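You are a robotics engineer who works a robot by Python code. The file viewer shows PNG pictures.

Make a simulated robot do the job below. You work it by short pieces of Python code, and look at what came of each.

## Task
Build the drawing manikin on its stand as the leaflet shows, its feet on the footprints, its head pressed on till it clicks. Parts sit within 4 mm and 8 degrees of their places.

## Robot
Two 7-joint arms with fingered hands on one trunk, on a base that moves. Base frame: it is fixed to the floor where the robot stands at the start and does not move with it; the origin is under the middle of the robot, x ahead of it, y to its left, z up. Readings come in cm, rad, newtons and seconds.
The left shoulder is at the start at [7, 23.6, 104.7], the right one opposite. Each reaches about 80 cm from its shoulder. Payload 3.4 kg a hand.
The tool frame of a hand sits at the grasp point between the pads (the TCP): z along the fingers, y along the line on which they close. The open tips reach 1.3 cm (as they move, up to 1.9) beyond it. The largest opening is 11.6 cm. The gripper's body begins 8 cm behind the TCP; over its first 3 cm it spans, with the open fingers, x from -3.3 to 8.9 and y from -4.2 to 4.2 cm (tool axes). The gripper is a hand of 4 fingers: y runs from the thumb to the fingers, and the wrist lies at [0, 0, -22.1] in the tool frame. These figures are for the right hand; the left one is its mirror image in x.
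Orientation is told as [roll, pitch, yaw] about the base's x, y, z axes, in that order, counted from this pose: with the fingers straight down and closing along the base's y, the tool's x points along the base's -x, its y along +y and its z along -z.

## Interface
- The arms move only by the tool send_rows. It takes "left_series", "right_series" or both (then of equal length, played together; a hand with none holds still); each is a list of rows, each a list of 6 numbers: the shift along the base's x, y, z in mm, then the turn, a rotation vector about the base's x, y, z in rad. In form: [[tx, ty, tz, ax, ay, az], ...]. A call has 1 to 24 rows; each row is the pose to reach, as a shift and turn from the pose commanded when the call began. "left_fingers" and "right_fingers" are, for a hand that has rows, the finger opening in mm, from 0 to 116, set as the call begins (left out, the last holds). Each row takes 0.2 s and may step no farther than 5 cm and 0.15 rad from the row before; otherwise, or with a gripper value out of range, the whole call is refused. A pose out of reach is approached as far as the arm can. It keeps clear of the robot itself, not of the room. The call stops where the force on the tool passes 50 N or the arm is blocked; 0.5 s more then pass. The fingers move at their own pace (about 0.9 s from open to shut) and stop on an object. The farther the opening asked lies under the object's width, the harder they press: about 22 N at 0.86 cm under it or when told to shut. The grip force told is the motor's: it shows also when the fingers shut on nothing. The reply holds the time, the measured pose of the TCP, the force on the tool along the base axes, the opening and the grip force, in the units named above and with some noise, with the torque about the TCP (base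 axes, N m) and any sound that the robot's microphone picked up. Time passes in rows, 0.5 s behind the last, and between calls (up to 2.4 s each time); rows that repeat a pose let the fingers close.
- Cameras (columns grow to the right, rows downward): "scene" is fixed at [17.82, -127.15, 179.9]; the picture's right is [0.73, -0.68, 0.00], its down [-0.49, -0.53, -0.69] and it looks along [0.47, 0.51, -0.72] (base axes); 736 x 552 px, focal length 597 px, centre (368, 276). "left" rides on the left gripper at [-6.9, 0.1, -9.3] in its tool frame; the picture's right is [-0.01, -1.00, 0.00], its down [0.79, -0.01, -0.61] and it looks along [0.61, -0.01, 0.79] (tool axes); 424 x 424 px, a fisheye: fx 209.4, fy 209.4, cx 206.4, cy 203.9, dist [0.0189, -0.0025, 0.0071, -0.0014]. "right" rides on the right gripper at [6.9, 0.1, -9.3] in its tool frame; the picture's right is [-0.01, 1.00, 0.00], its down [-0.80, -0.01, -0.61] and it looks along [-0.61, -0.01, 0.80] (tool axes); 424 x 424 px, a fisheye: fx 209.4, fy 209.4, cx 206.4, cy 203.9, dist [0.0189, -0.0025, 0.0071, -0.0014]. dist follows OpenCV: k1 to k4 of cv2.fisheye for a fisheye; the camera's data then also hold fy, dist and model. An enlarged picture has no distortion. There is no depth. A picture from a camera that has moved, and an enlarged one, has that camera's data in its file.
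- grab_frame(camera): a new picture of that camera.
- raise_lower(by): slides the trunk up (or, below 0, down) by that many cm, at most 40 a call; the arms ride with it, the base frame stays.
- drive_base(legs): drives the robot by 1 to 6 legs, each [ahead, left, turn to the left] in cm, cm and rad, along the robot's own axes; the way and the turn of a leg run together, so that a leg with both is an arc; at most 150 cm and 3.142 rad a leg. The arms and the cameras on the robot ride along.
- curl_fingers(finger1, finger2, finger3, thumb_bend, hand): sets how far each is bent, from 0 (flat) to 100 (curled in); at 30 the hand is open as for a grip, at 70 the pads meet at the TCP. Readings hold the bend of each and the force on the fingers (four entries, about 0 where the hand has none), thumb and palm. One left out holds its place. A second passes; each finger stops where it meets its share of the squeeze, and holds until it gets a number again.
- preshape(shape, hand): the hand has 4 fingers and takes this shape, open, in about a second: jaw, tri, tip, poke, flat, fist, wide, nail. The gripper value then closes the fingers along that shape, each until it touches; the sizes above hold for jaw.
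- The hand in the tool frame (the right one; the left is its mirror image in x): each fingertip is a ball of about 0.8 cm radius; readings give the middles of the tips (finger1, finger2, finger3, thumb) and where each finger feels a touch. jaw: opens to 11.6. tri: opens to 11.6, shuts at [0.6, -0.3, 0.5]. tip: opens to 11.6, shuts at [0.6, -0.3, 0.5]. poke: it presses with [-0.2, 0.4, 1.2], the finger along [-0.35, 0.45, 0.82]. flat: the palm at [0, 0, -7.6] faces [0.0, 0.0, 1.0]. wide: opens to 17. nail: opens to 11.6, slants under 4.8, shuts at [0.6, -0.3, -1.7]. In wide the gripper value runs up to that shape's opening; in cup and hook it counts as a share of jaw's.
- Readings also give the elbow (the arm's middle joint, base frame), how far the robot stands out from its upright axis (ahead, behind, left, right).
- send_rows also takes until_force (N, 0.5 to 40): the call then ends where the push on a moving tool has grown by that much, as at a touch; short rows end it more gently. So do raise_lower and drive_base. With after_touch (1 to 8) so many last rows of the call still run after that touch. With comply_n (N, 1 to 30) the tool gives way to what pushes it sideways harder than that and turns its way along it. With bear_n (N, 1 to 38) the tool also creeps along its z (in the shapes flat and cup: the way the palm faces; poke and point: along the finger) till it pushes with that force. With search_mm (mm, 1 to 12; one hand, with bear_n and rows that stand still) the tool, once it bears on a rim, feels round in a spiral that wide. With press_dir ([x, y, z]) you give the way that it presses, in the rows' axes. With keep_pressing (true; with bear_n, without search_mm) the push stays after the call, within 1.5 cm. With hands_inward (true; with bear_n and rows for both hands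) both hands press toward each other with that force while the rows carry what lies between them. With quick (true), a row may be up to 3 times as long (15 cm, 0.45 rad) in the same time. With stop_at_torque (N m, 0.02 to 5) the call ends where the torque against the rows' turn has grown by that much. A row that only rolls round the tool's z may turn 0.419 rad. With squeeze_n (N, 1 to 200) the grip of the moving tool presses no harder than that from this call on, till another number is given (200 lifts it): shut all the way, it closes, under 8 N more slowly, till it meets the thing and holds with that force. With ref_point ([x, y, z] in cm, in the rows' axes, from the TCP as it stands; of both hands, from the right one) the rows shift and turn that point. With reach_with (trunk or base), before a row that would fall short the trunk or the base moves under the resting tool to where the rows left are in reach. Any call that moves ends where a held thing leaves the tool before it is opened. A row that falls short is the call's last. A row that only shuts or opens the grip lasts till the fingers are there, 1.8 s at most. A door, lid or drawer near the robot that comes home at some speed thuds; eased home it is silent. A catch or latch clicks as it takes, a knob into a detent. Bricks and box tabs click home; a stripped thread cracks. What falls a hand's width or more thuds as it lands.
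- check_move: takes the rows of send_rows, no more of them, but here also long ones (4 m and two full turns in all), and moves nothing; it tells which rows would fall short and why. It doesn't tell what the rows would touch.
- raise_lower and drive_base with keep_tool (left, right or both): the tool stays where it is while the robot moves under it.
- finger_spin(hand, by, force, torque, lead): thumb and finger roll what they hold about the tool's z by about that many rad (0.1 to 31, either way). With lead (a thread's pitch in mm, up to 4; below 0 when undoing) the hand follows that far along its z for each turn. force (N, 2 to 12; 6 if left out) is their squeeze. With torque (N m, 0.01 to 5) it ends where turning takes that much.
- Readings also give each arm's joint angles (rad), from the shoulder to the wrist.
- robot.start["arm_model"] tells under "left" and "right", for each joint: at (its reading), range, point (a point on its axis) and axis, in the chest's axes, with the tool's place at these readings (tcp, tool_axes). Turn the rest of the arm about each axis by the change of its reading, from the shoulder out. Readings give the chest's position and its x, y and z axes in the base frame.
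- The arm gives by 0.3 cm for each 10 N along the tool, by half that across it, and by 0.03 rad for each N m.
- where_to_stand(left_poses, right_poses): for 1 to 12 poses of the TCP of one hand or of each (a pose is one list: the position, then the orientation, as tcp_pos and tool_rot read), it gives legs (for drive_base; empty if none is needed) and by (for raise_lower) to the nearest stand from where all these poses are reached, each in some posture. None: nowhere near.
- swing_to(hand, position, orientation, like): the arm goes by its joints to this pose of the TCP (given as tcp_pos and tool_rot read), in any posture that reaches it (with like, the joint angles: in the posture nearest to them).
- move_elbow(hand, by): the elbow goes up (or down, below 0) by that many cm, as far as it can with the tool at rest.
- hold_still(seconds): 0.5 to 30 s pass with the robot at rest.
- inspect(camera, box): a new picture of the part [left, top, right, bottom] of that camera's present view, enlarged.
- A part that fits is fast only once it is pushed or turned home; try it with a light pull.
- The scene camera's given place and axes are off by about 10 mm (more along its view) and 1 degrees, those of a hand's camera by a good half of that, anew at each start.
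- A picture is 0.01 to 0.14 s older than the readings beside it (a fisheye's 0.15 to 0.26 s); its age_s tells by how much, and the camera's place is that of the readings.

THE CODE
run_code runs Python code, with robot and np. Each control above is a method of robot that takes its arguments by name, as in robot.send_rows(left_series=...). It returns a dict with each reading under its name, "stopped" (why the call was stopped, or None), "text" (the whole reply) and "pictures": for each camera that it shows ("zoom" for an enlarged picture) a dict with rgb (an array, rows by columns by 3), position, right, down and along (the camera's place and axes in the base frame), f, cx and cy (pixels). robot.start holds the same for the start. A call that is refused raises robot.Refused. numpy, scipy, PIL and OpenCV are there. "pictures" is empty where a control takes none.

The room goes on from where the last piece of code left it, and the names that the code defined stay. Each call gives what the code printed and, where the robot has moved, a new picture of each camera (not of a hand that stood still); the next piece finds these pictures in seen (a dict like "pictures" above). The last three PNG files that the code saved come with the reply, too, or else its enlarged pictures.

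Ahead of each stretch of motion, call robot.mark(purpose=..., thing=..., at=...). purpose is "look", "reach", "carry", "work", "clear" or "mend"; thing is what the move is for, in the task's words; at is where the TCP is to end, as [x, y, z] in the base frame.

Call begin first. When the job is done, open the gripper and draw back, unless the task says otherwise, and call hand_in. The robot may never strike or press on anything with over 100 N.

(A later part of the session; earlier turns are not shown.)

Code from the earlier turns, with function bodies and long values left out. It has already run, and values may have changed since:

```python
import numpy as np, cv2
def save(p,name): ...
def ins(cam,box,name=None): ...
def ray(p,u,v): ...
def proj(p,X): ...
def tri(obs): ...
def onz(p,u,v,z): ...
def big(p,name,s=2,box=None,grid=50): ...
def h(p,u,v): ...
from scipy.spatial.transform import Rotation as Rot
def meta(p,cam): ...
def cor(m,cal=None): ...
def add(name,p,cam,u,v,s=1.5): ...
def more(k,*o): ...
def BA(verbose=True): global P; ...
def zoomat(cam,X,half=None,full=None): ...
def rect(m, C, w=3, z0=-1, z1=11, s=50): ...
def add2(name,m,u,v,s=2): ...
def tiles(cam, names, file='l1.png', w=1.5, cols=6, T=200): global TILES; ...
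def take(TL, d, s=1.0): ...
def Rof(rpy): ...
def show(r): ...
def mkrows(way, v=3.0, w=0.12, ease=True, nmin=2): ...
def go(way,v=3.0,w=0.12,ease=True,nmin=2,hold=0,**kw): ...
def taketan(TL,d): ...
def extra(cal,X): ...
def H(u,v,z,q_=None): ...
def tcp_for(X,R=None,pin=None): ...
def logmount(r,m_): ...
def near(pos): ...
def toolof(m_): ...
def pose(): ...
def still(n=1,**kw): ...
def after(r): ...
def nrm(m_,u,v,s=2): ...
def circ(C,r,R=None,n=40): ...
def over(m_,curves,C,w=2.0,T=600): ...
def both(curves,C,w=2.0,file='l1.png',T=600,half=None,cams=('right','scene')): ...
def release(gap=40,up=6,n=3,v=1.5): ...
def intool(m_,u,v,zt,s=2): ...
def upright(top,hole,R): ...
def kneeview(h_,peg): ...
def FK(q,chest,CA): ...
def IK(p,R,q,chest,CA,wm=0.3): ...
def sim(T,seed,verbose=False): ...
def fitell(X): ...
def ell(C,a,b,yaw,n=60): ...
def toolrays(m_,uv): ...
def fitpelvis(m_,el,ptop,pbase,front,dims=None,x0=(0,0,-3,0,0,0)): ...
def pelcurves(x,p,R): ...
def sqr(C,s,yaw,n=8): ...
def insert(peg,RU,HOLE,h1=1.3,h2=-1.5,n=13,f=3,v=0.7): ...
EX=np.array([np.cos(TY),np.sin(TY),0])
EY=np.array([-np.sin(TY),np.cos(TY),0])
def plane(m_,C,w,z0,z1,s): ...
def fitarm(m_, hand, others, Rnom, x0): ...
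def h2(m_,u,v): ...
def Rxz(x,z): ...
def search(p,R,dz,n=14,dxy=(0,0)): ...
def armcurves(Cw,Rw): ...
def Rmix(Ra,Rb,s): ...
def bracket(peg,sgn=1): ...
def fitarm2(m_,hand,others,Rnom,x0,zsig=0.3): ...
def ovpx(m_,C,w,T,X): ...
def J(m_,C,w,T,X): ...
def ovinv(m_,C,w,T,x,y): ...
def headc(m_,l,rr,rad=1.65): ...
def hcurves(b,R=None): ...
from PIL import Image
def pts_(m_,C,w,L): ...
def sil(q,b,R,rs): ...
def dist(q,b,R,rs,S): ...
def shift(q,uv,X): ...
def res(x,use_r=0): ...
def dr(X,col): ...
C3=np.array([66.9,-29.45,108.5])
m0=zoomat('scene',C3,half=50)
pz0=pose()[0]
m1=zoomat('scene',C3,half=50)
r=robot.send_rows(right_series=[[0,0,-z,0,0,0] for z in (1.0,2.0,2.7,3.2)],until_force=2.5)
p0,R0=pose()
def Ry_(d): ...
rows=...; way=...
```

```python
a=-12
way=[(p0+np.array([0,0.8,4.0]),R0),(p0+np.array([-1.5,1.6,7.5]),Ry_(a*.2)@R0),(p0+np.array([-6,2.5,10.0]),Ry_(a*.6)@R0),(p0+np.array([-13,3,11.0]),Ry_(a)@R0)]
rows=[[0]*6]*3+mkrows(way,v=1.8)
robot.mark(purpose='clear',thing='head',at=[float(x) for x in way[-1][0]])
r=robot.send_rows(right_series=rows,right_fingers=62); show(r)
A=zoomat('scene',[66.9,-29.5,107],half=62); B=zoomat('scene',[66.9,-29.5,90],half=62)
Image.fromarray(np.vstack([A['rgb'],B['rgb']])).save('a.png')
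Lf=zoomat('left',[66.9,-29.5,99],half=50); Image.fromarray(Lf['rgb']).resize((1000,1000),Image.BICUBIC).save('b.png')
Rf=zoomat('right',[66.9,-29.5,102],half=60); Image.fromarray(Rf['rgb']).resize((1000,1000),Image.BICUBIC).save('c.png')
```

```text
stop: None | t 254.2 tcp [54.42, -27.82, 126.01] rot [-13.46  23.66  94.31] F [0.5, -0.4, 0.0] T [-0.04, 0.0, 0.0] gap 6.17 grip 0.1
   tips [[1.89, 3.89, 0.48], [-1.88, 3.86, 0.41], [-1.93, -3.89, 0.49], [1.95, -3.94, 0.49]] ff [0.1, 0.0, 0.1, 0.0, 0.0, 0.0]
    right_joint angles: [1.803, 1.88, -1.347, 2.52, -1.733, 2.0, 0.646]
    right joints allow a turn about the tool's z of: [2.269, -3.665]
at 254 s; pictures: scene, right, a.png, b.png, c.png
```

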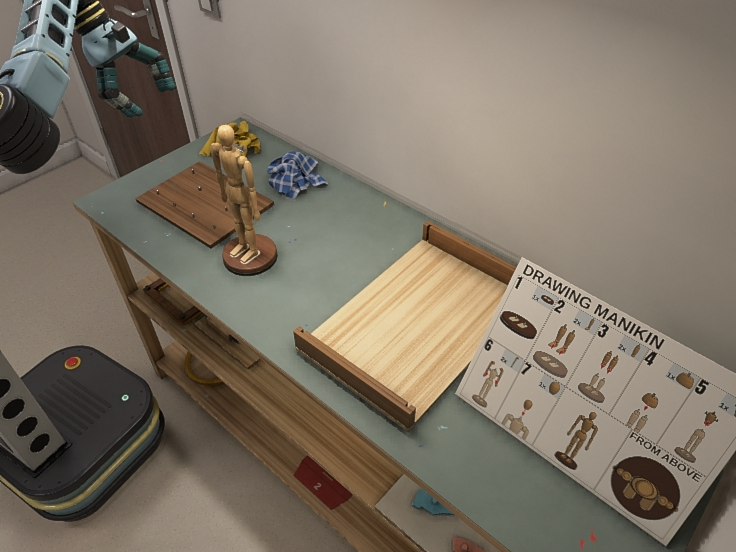

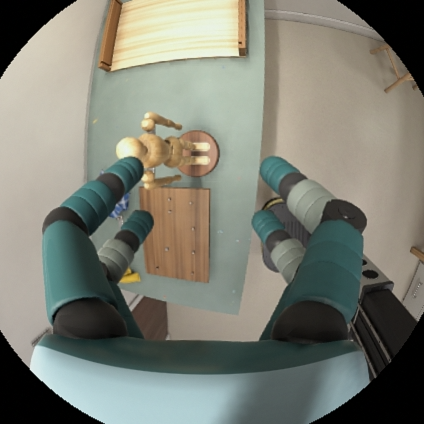

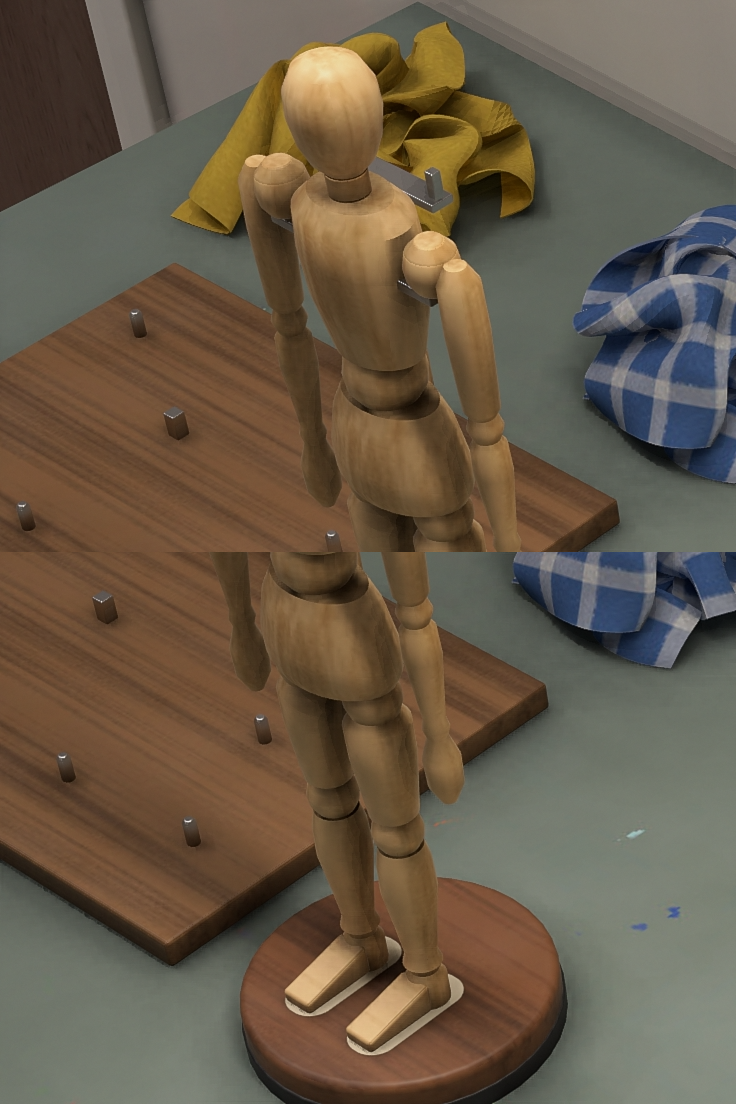

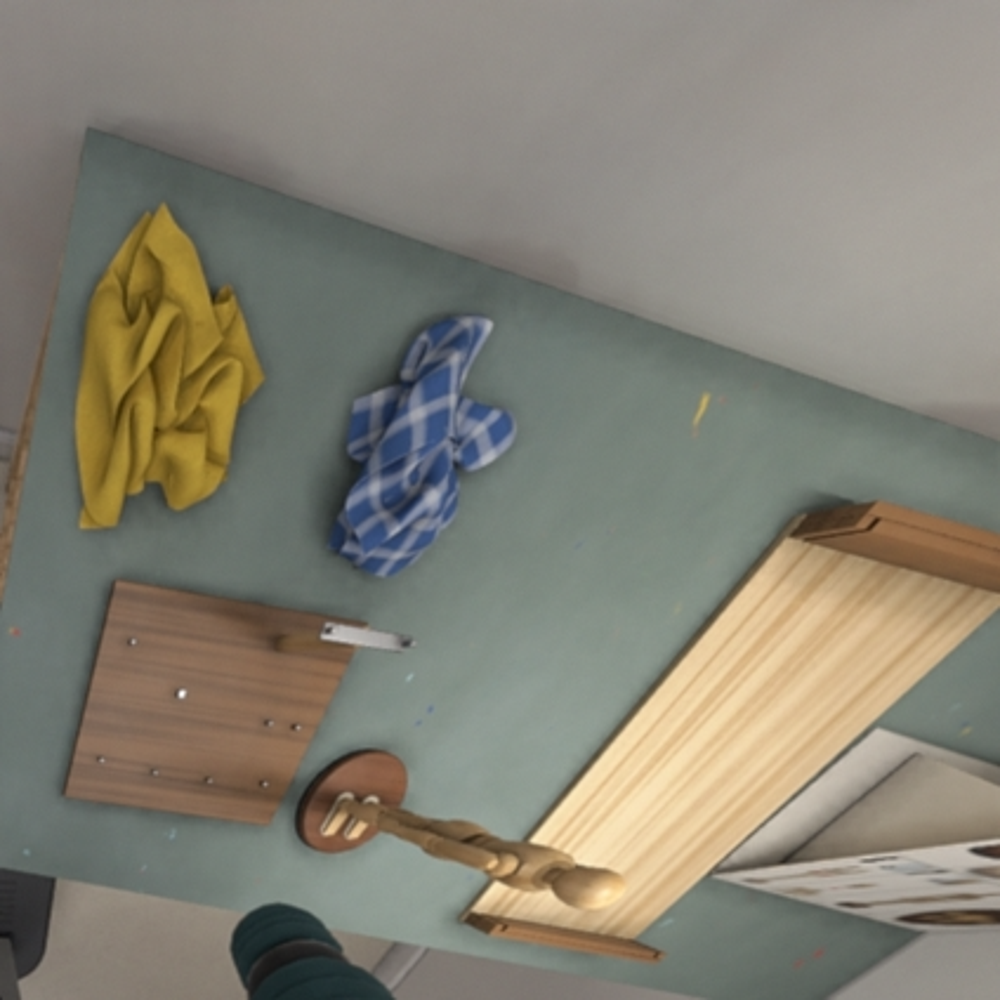

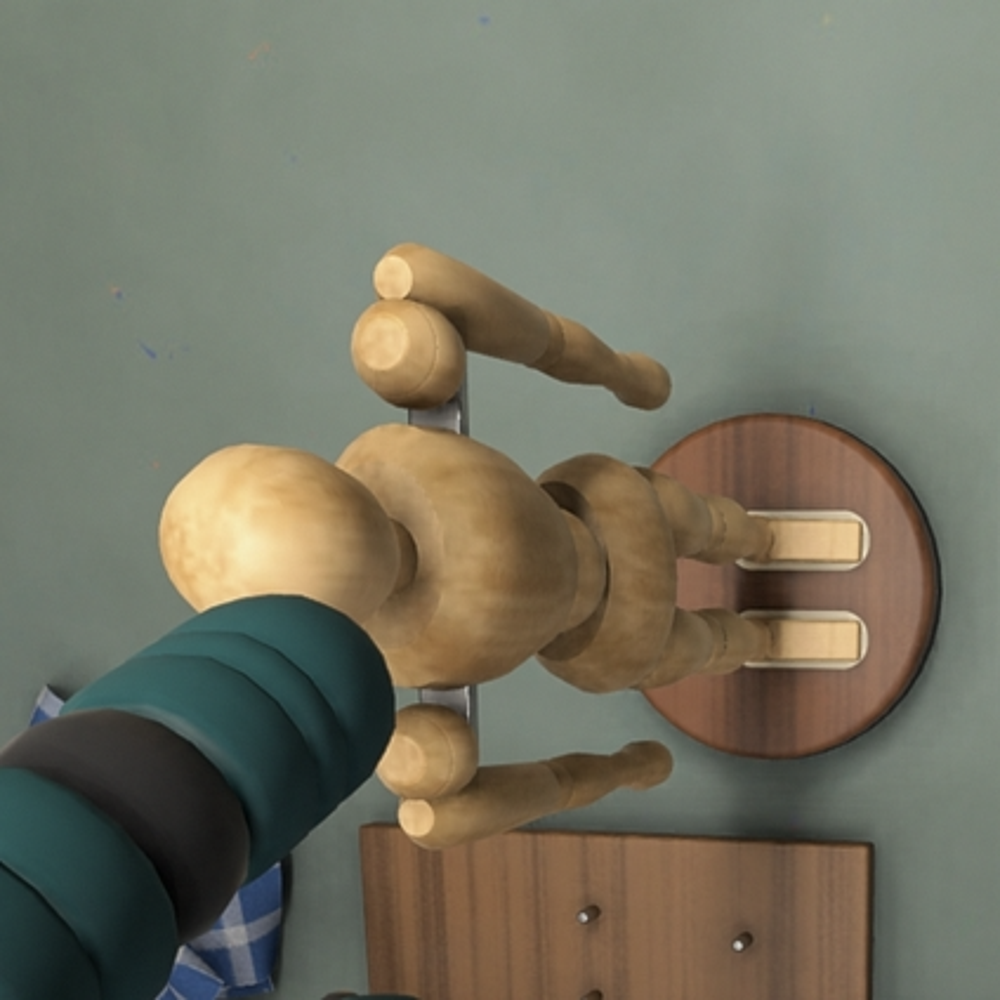

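```python
qR=cor(Rf); qA=cor(A); qB=cor(B); k=Rf['rgb'].shape[0]/1000
def rr(x,y): return (qR,(x+.5)*k-.5,(y+.5)*k-.5)
def loc(X): d=X-np.array([66.9,-29.45,0]); return np.round([d@EX,d@EY,d[2]],2)
for n,(a_,b_) in dict(ballR=((384,342),(430,241)),armR=((394,275),(455,265)),ballL=((408,760),(280,160)),armL=((417,817),(255,160))).items():
    X,e=tri([rr(*a_),(qA,*b_)]); print(n,loc(X),e)
for n,(a_,b_) in dict(handR=((645,381),(444,768-552)),handL=((648,764),(250,660-552))).items():
    X,e=tri([rr(*a_),(qB,*b_)]); print(n,loc(X),e)
s0=np.asarray(robot.start['pictures']['scene']['rgb']).astype(np.uint8); s1_=np.asarray(robot.grab_frame(camera='scene')['pictures']['scene']['rgb']).astype(np.uint8)
Image.fromarray(np.hstack([s0,s1_])).save('a.png')
p=robot.inspect(camera='scene',box=[530,385,720,527])['pictures']['zoom']; Image.fromarray(np.asarray(p['rgb']).astype(np.uint8)).save('b.png')
k1=zoomat('scene',[66.9,-29.5,90.5],half=28); k2=zoomat('scene',[66.9,-29.5,100],half=28); k3=zoomat('scene',[66.9,-29.5,111],half=28); k4=zoomat('scene',[66,-29.5,83],half=28)
Image.fromarray(np.vstack([np.hstack([k3['rgb'],k2['rgb']]),np.hstack([k1['rgb'],k4['rgb']])])).save('c.png')
```

```text
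ballR [  0.06  -3.86 110.04] [0.1, 0.1]
armR [ -0.03  -5.12 109.65] [0.09, 0.09]
ballL [  0.15   4.08 110.02] [0.19, 0.19]
armL [  0.09   5.32 109.65] [0.08, 0.08]
handR [-0.02 -5.32 95.64] [0.13, 0.13]
handL [ 0.13  5.52 95.43] [0.07, 0.07]
at 254 s; pictures: a.png, b.png, c.png
```

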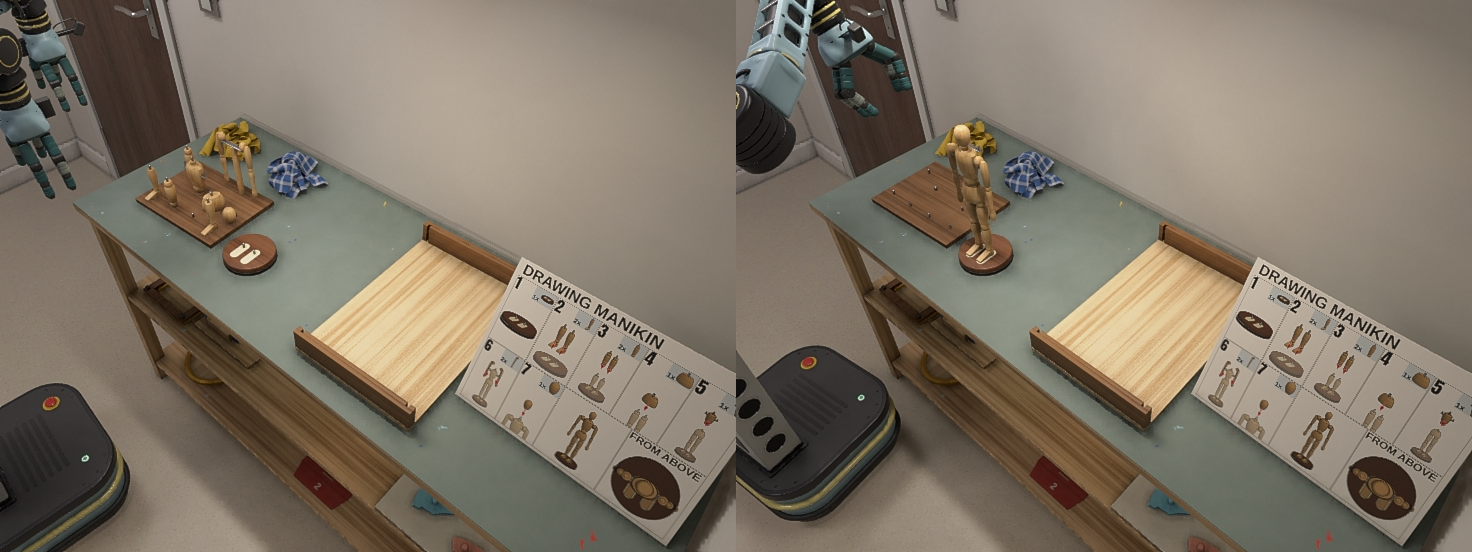

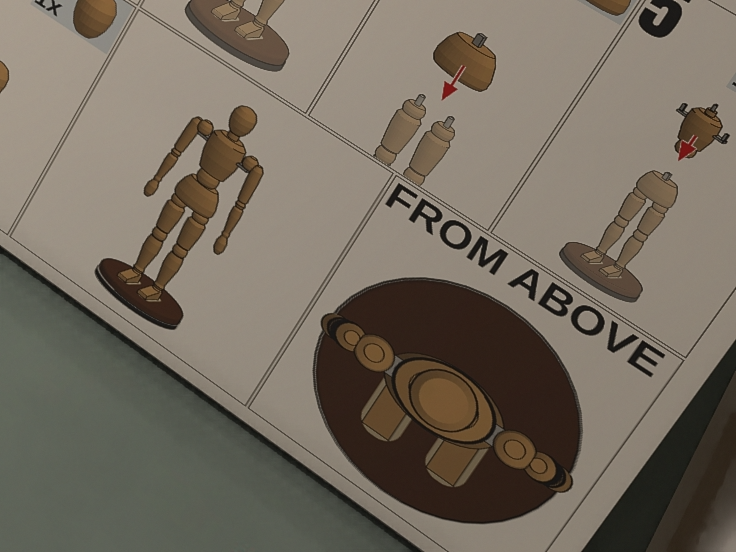

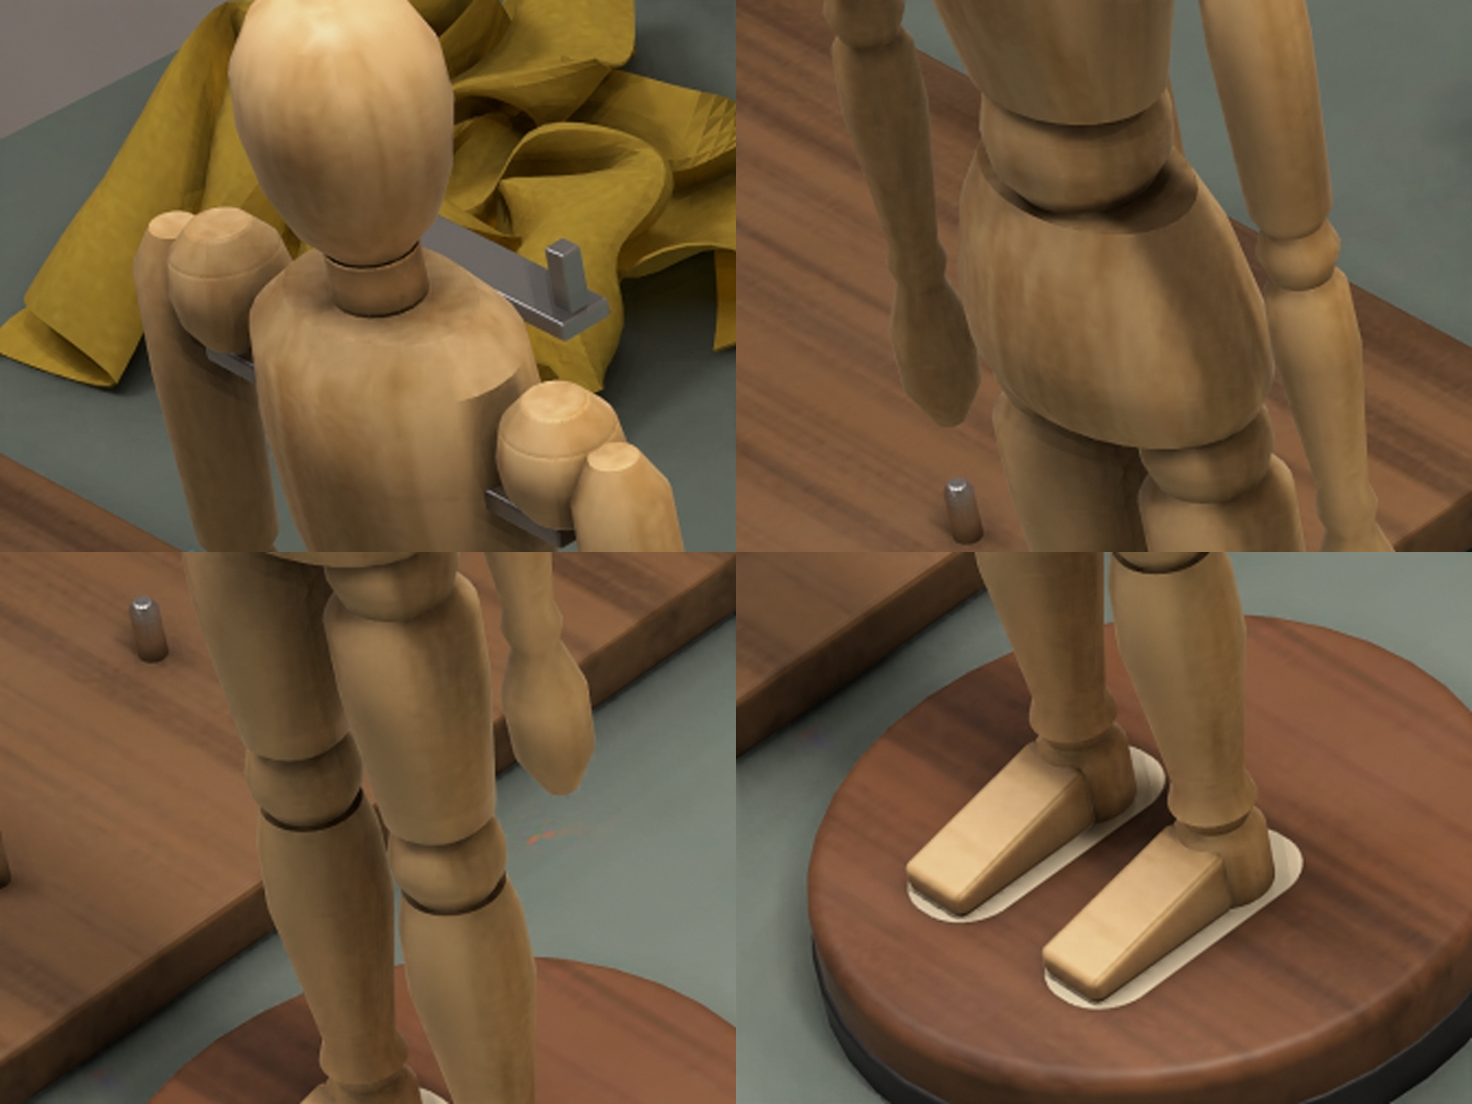

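Request:
hand_in()

```text
Handed in.
```

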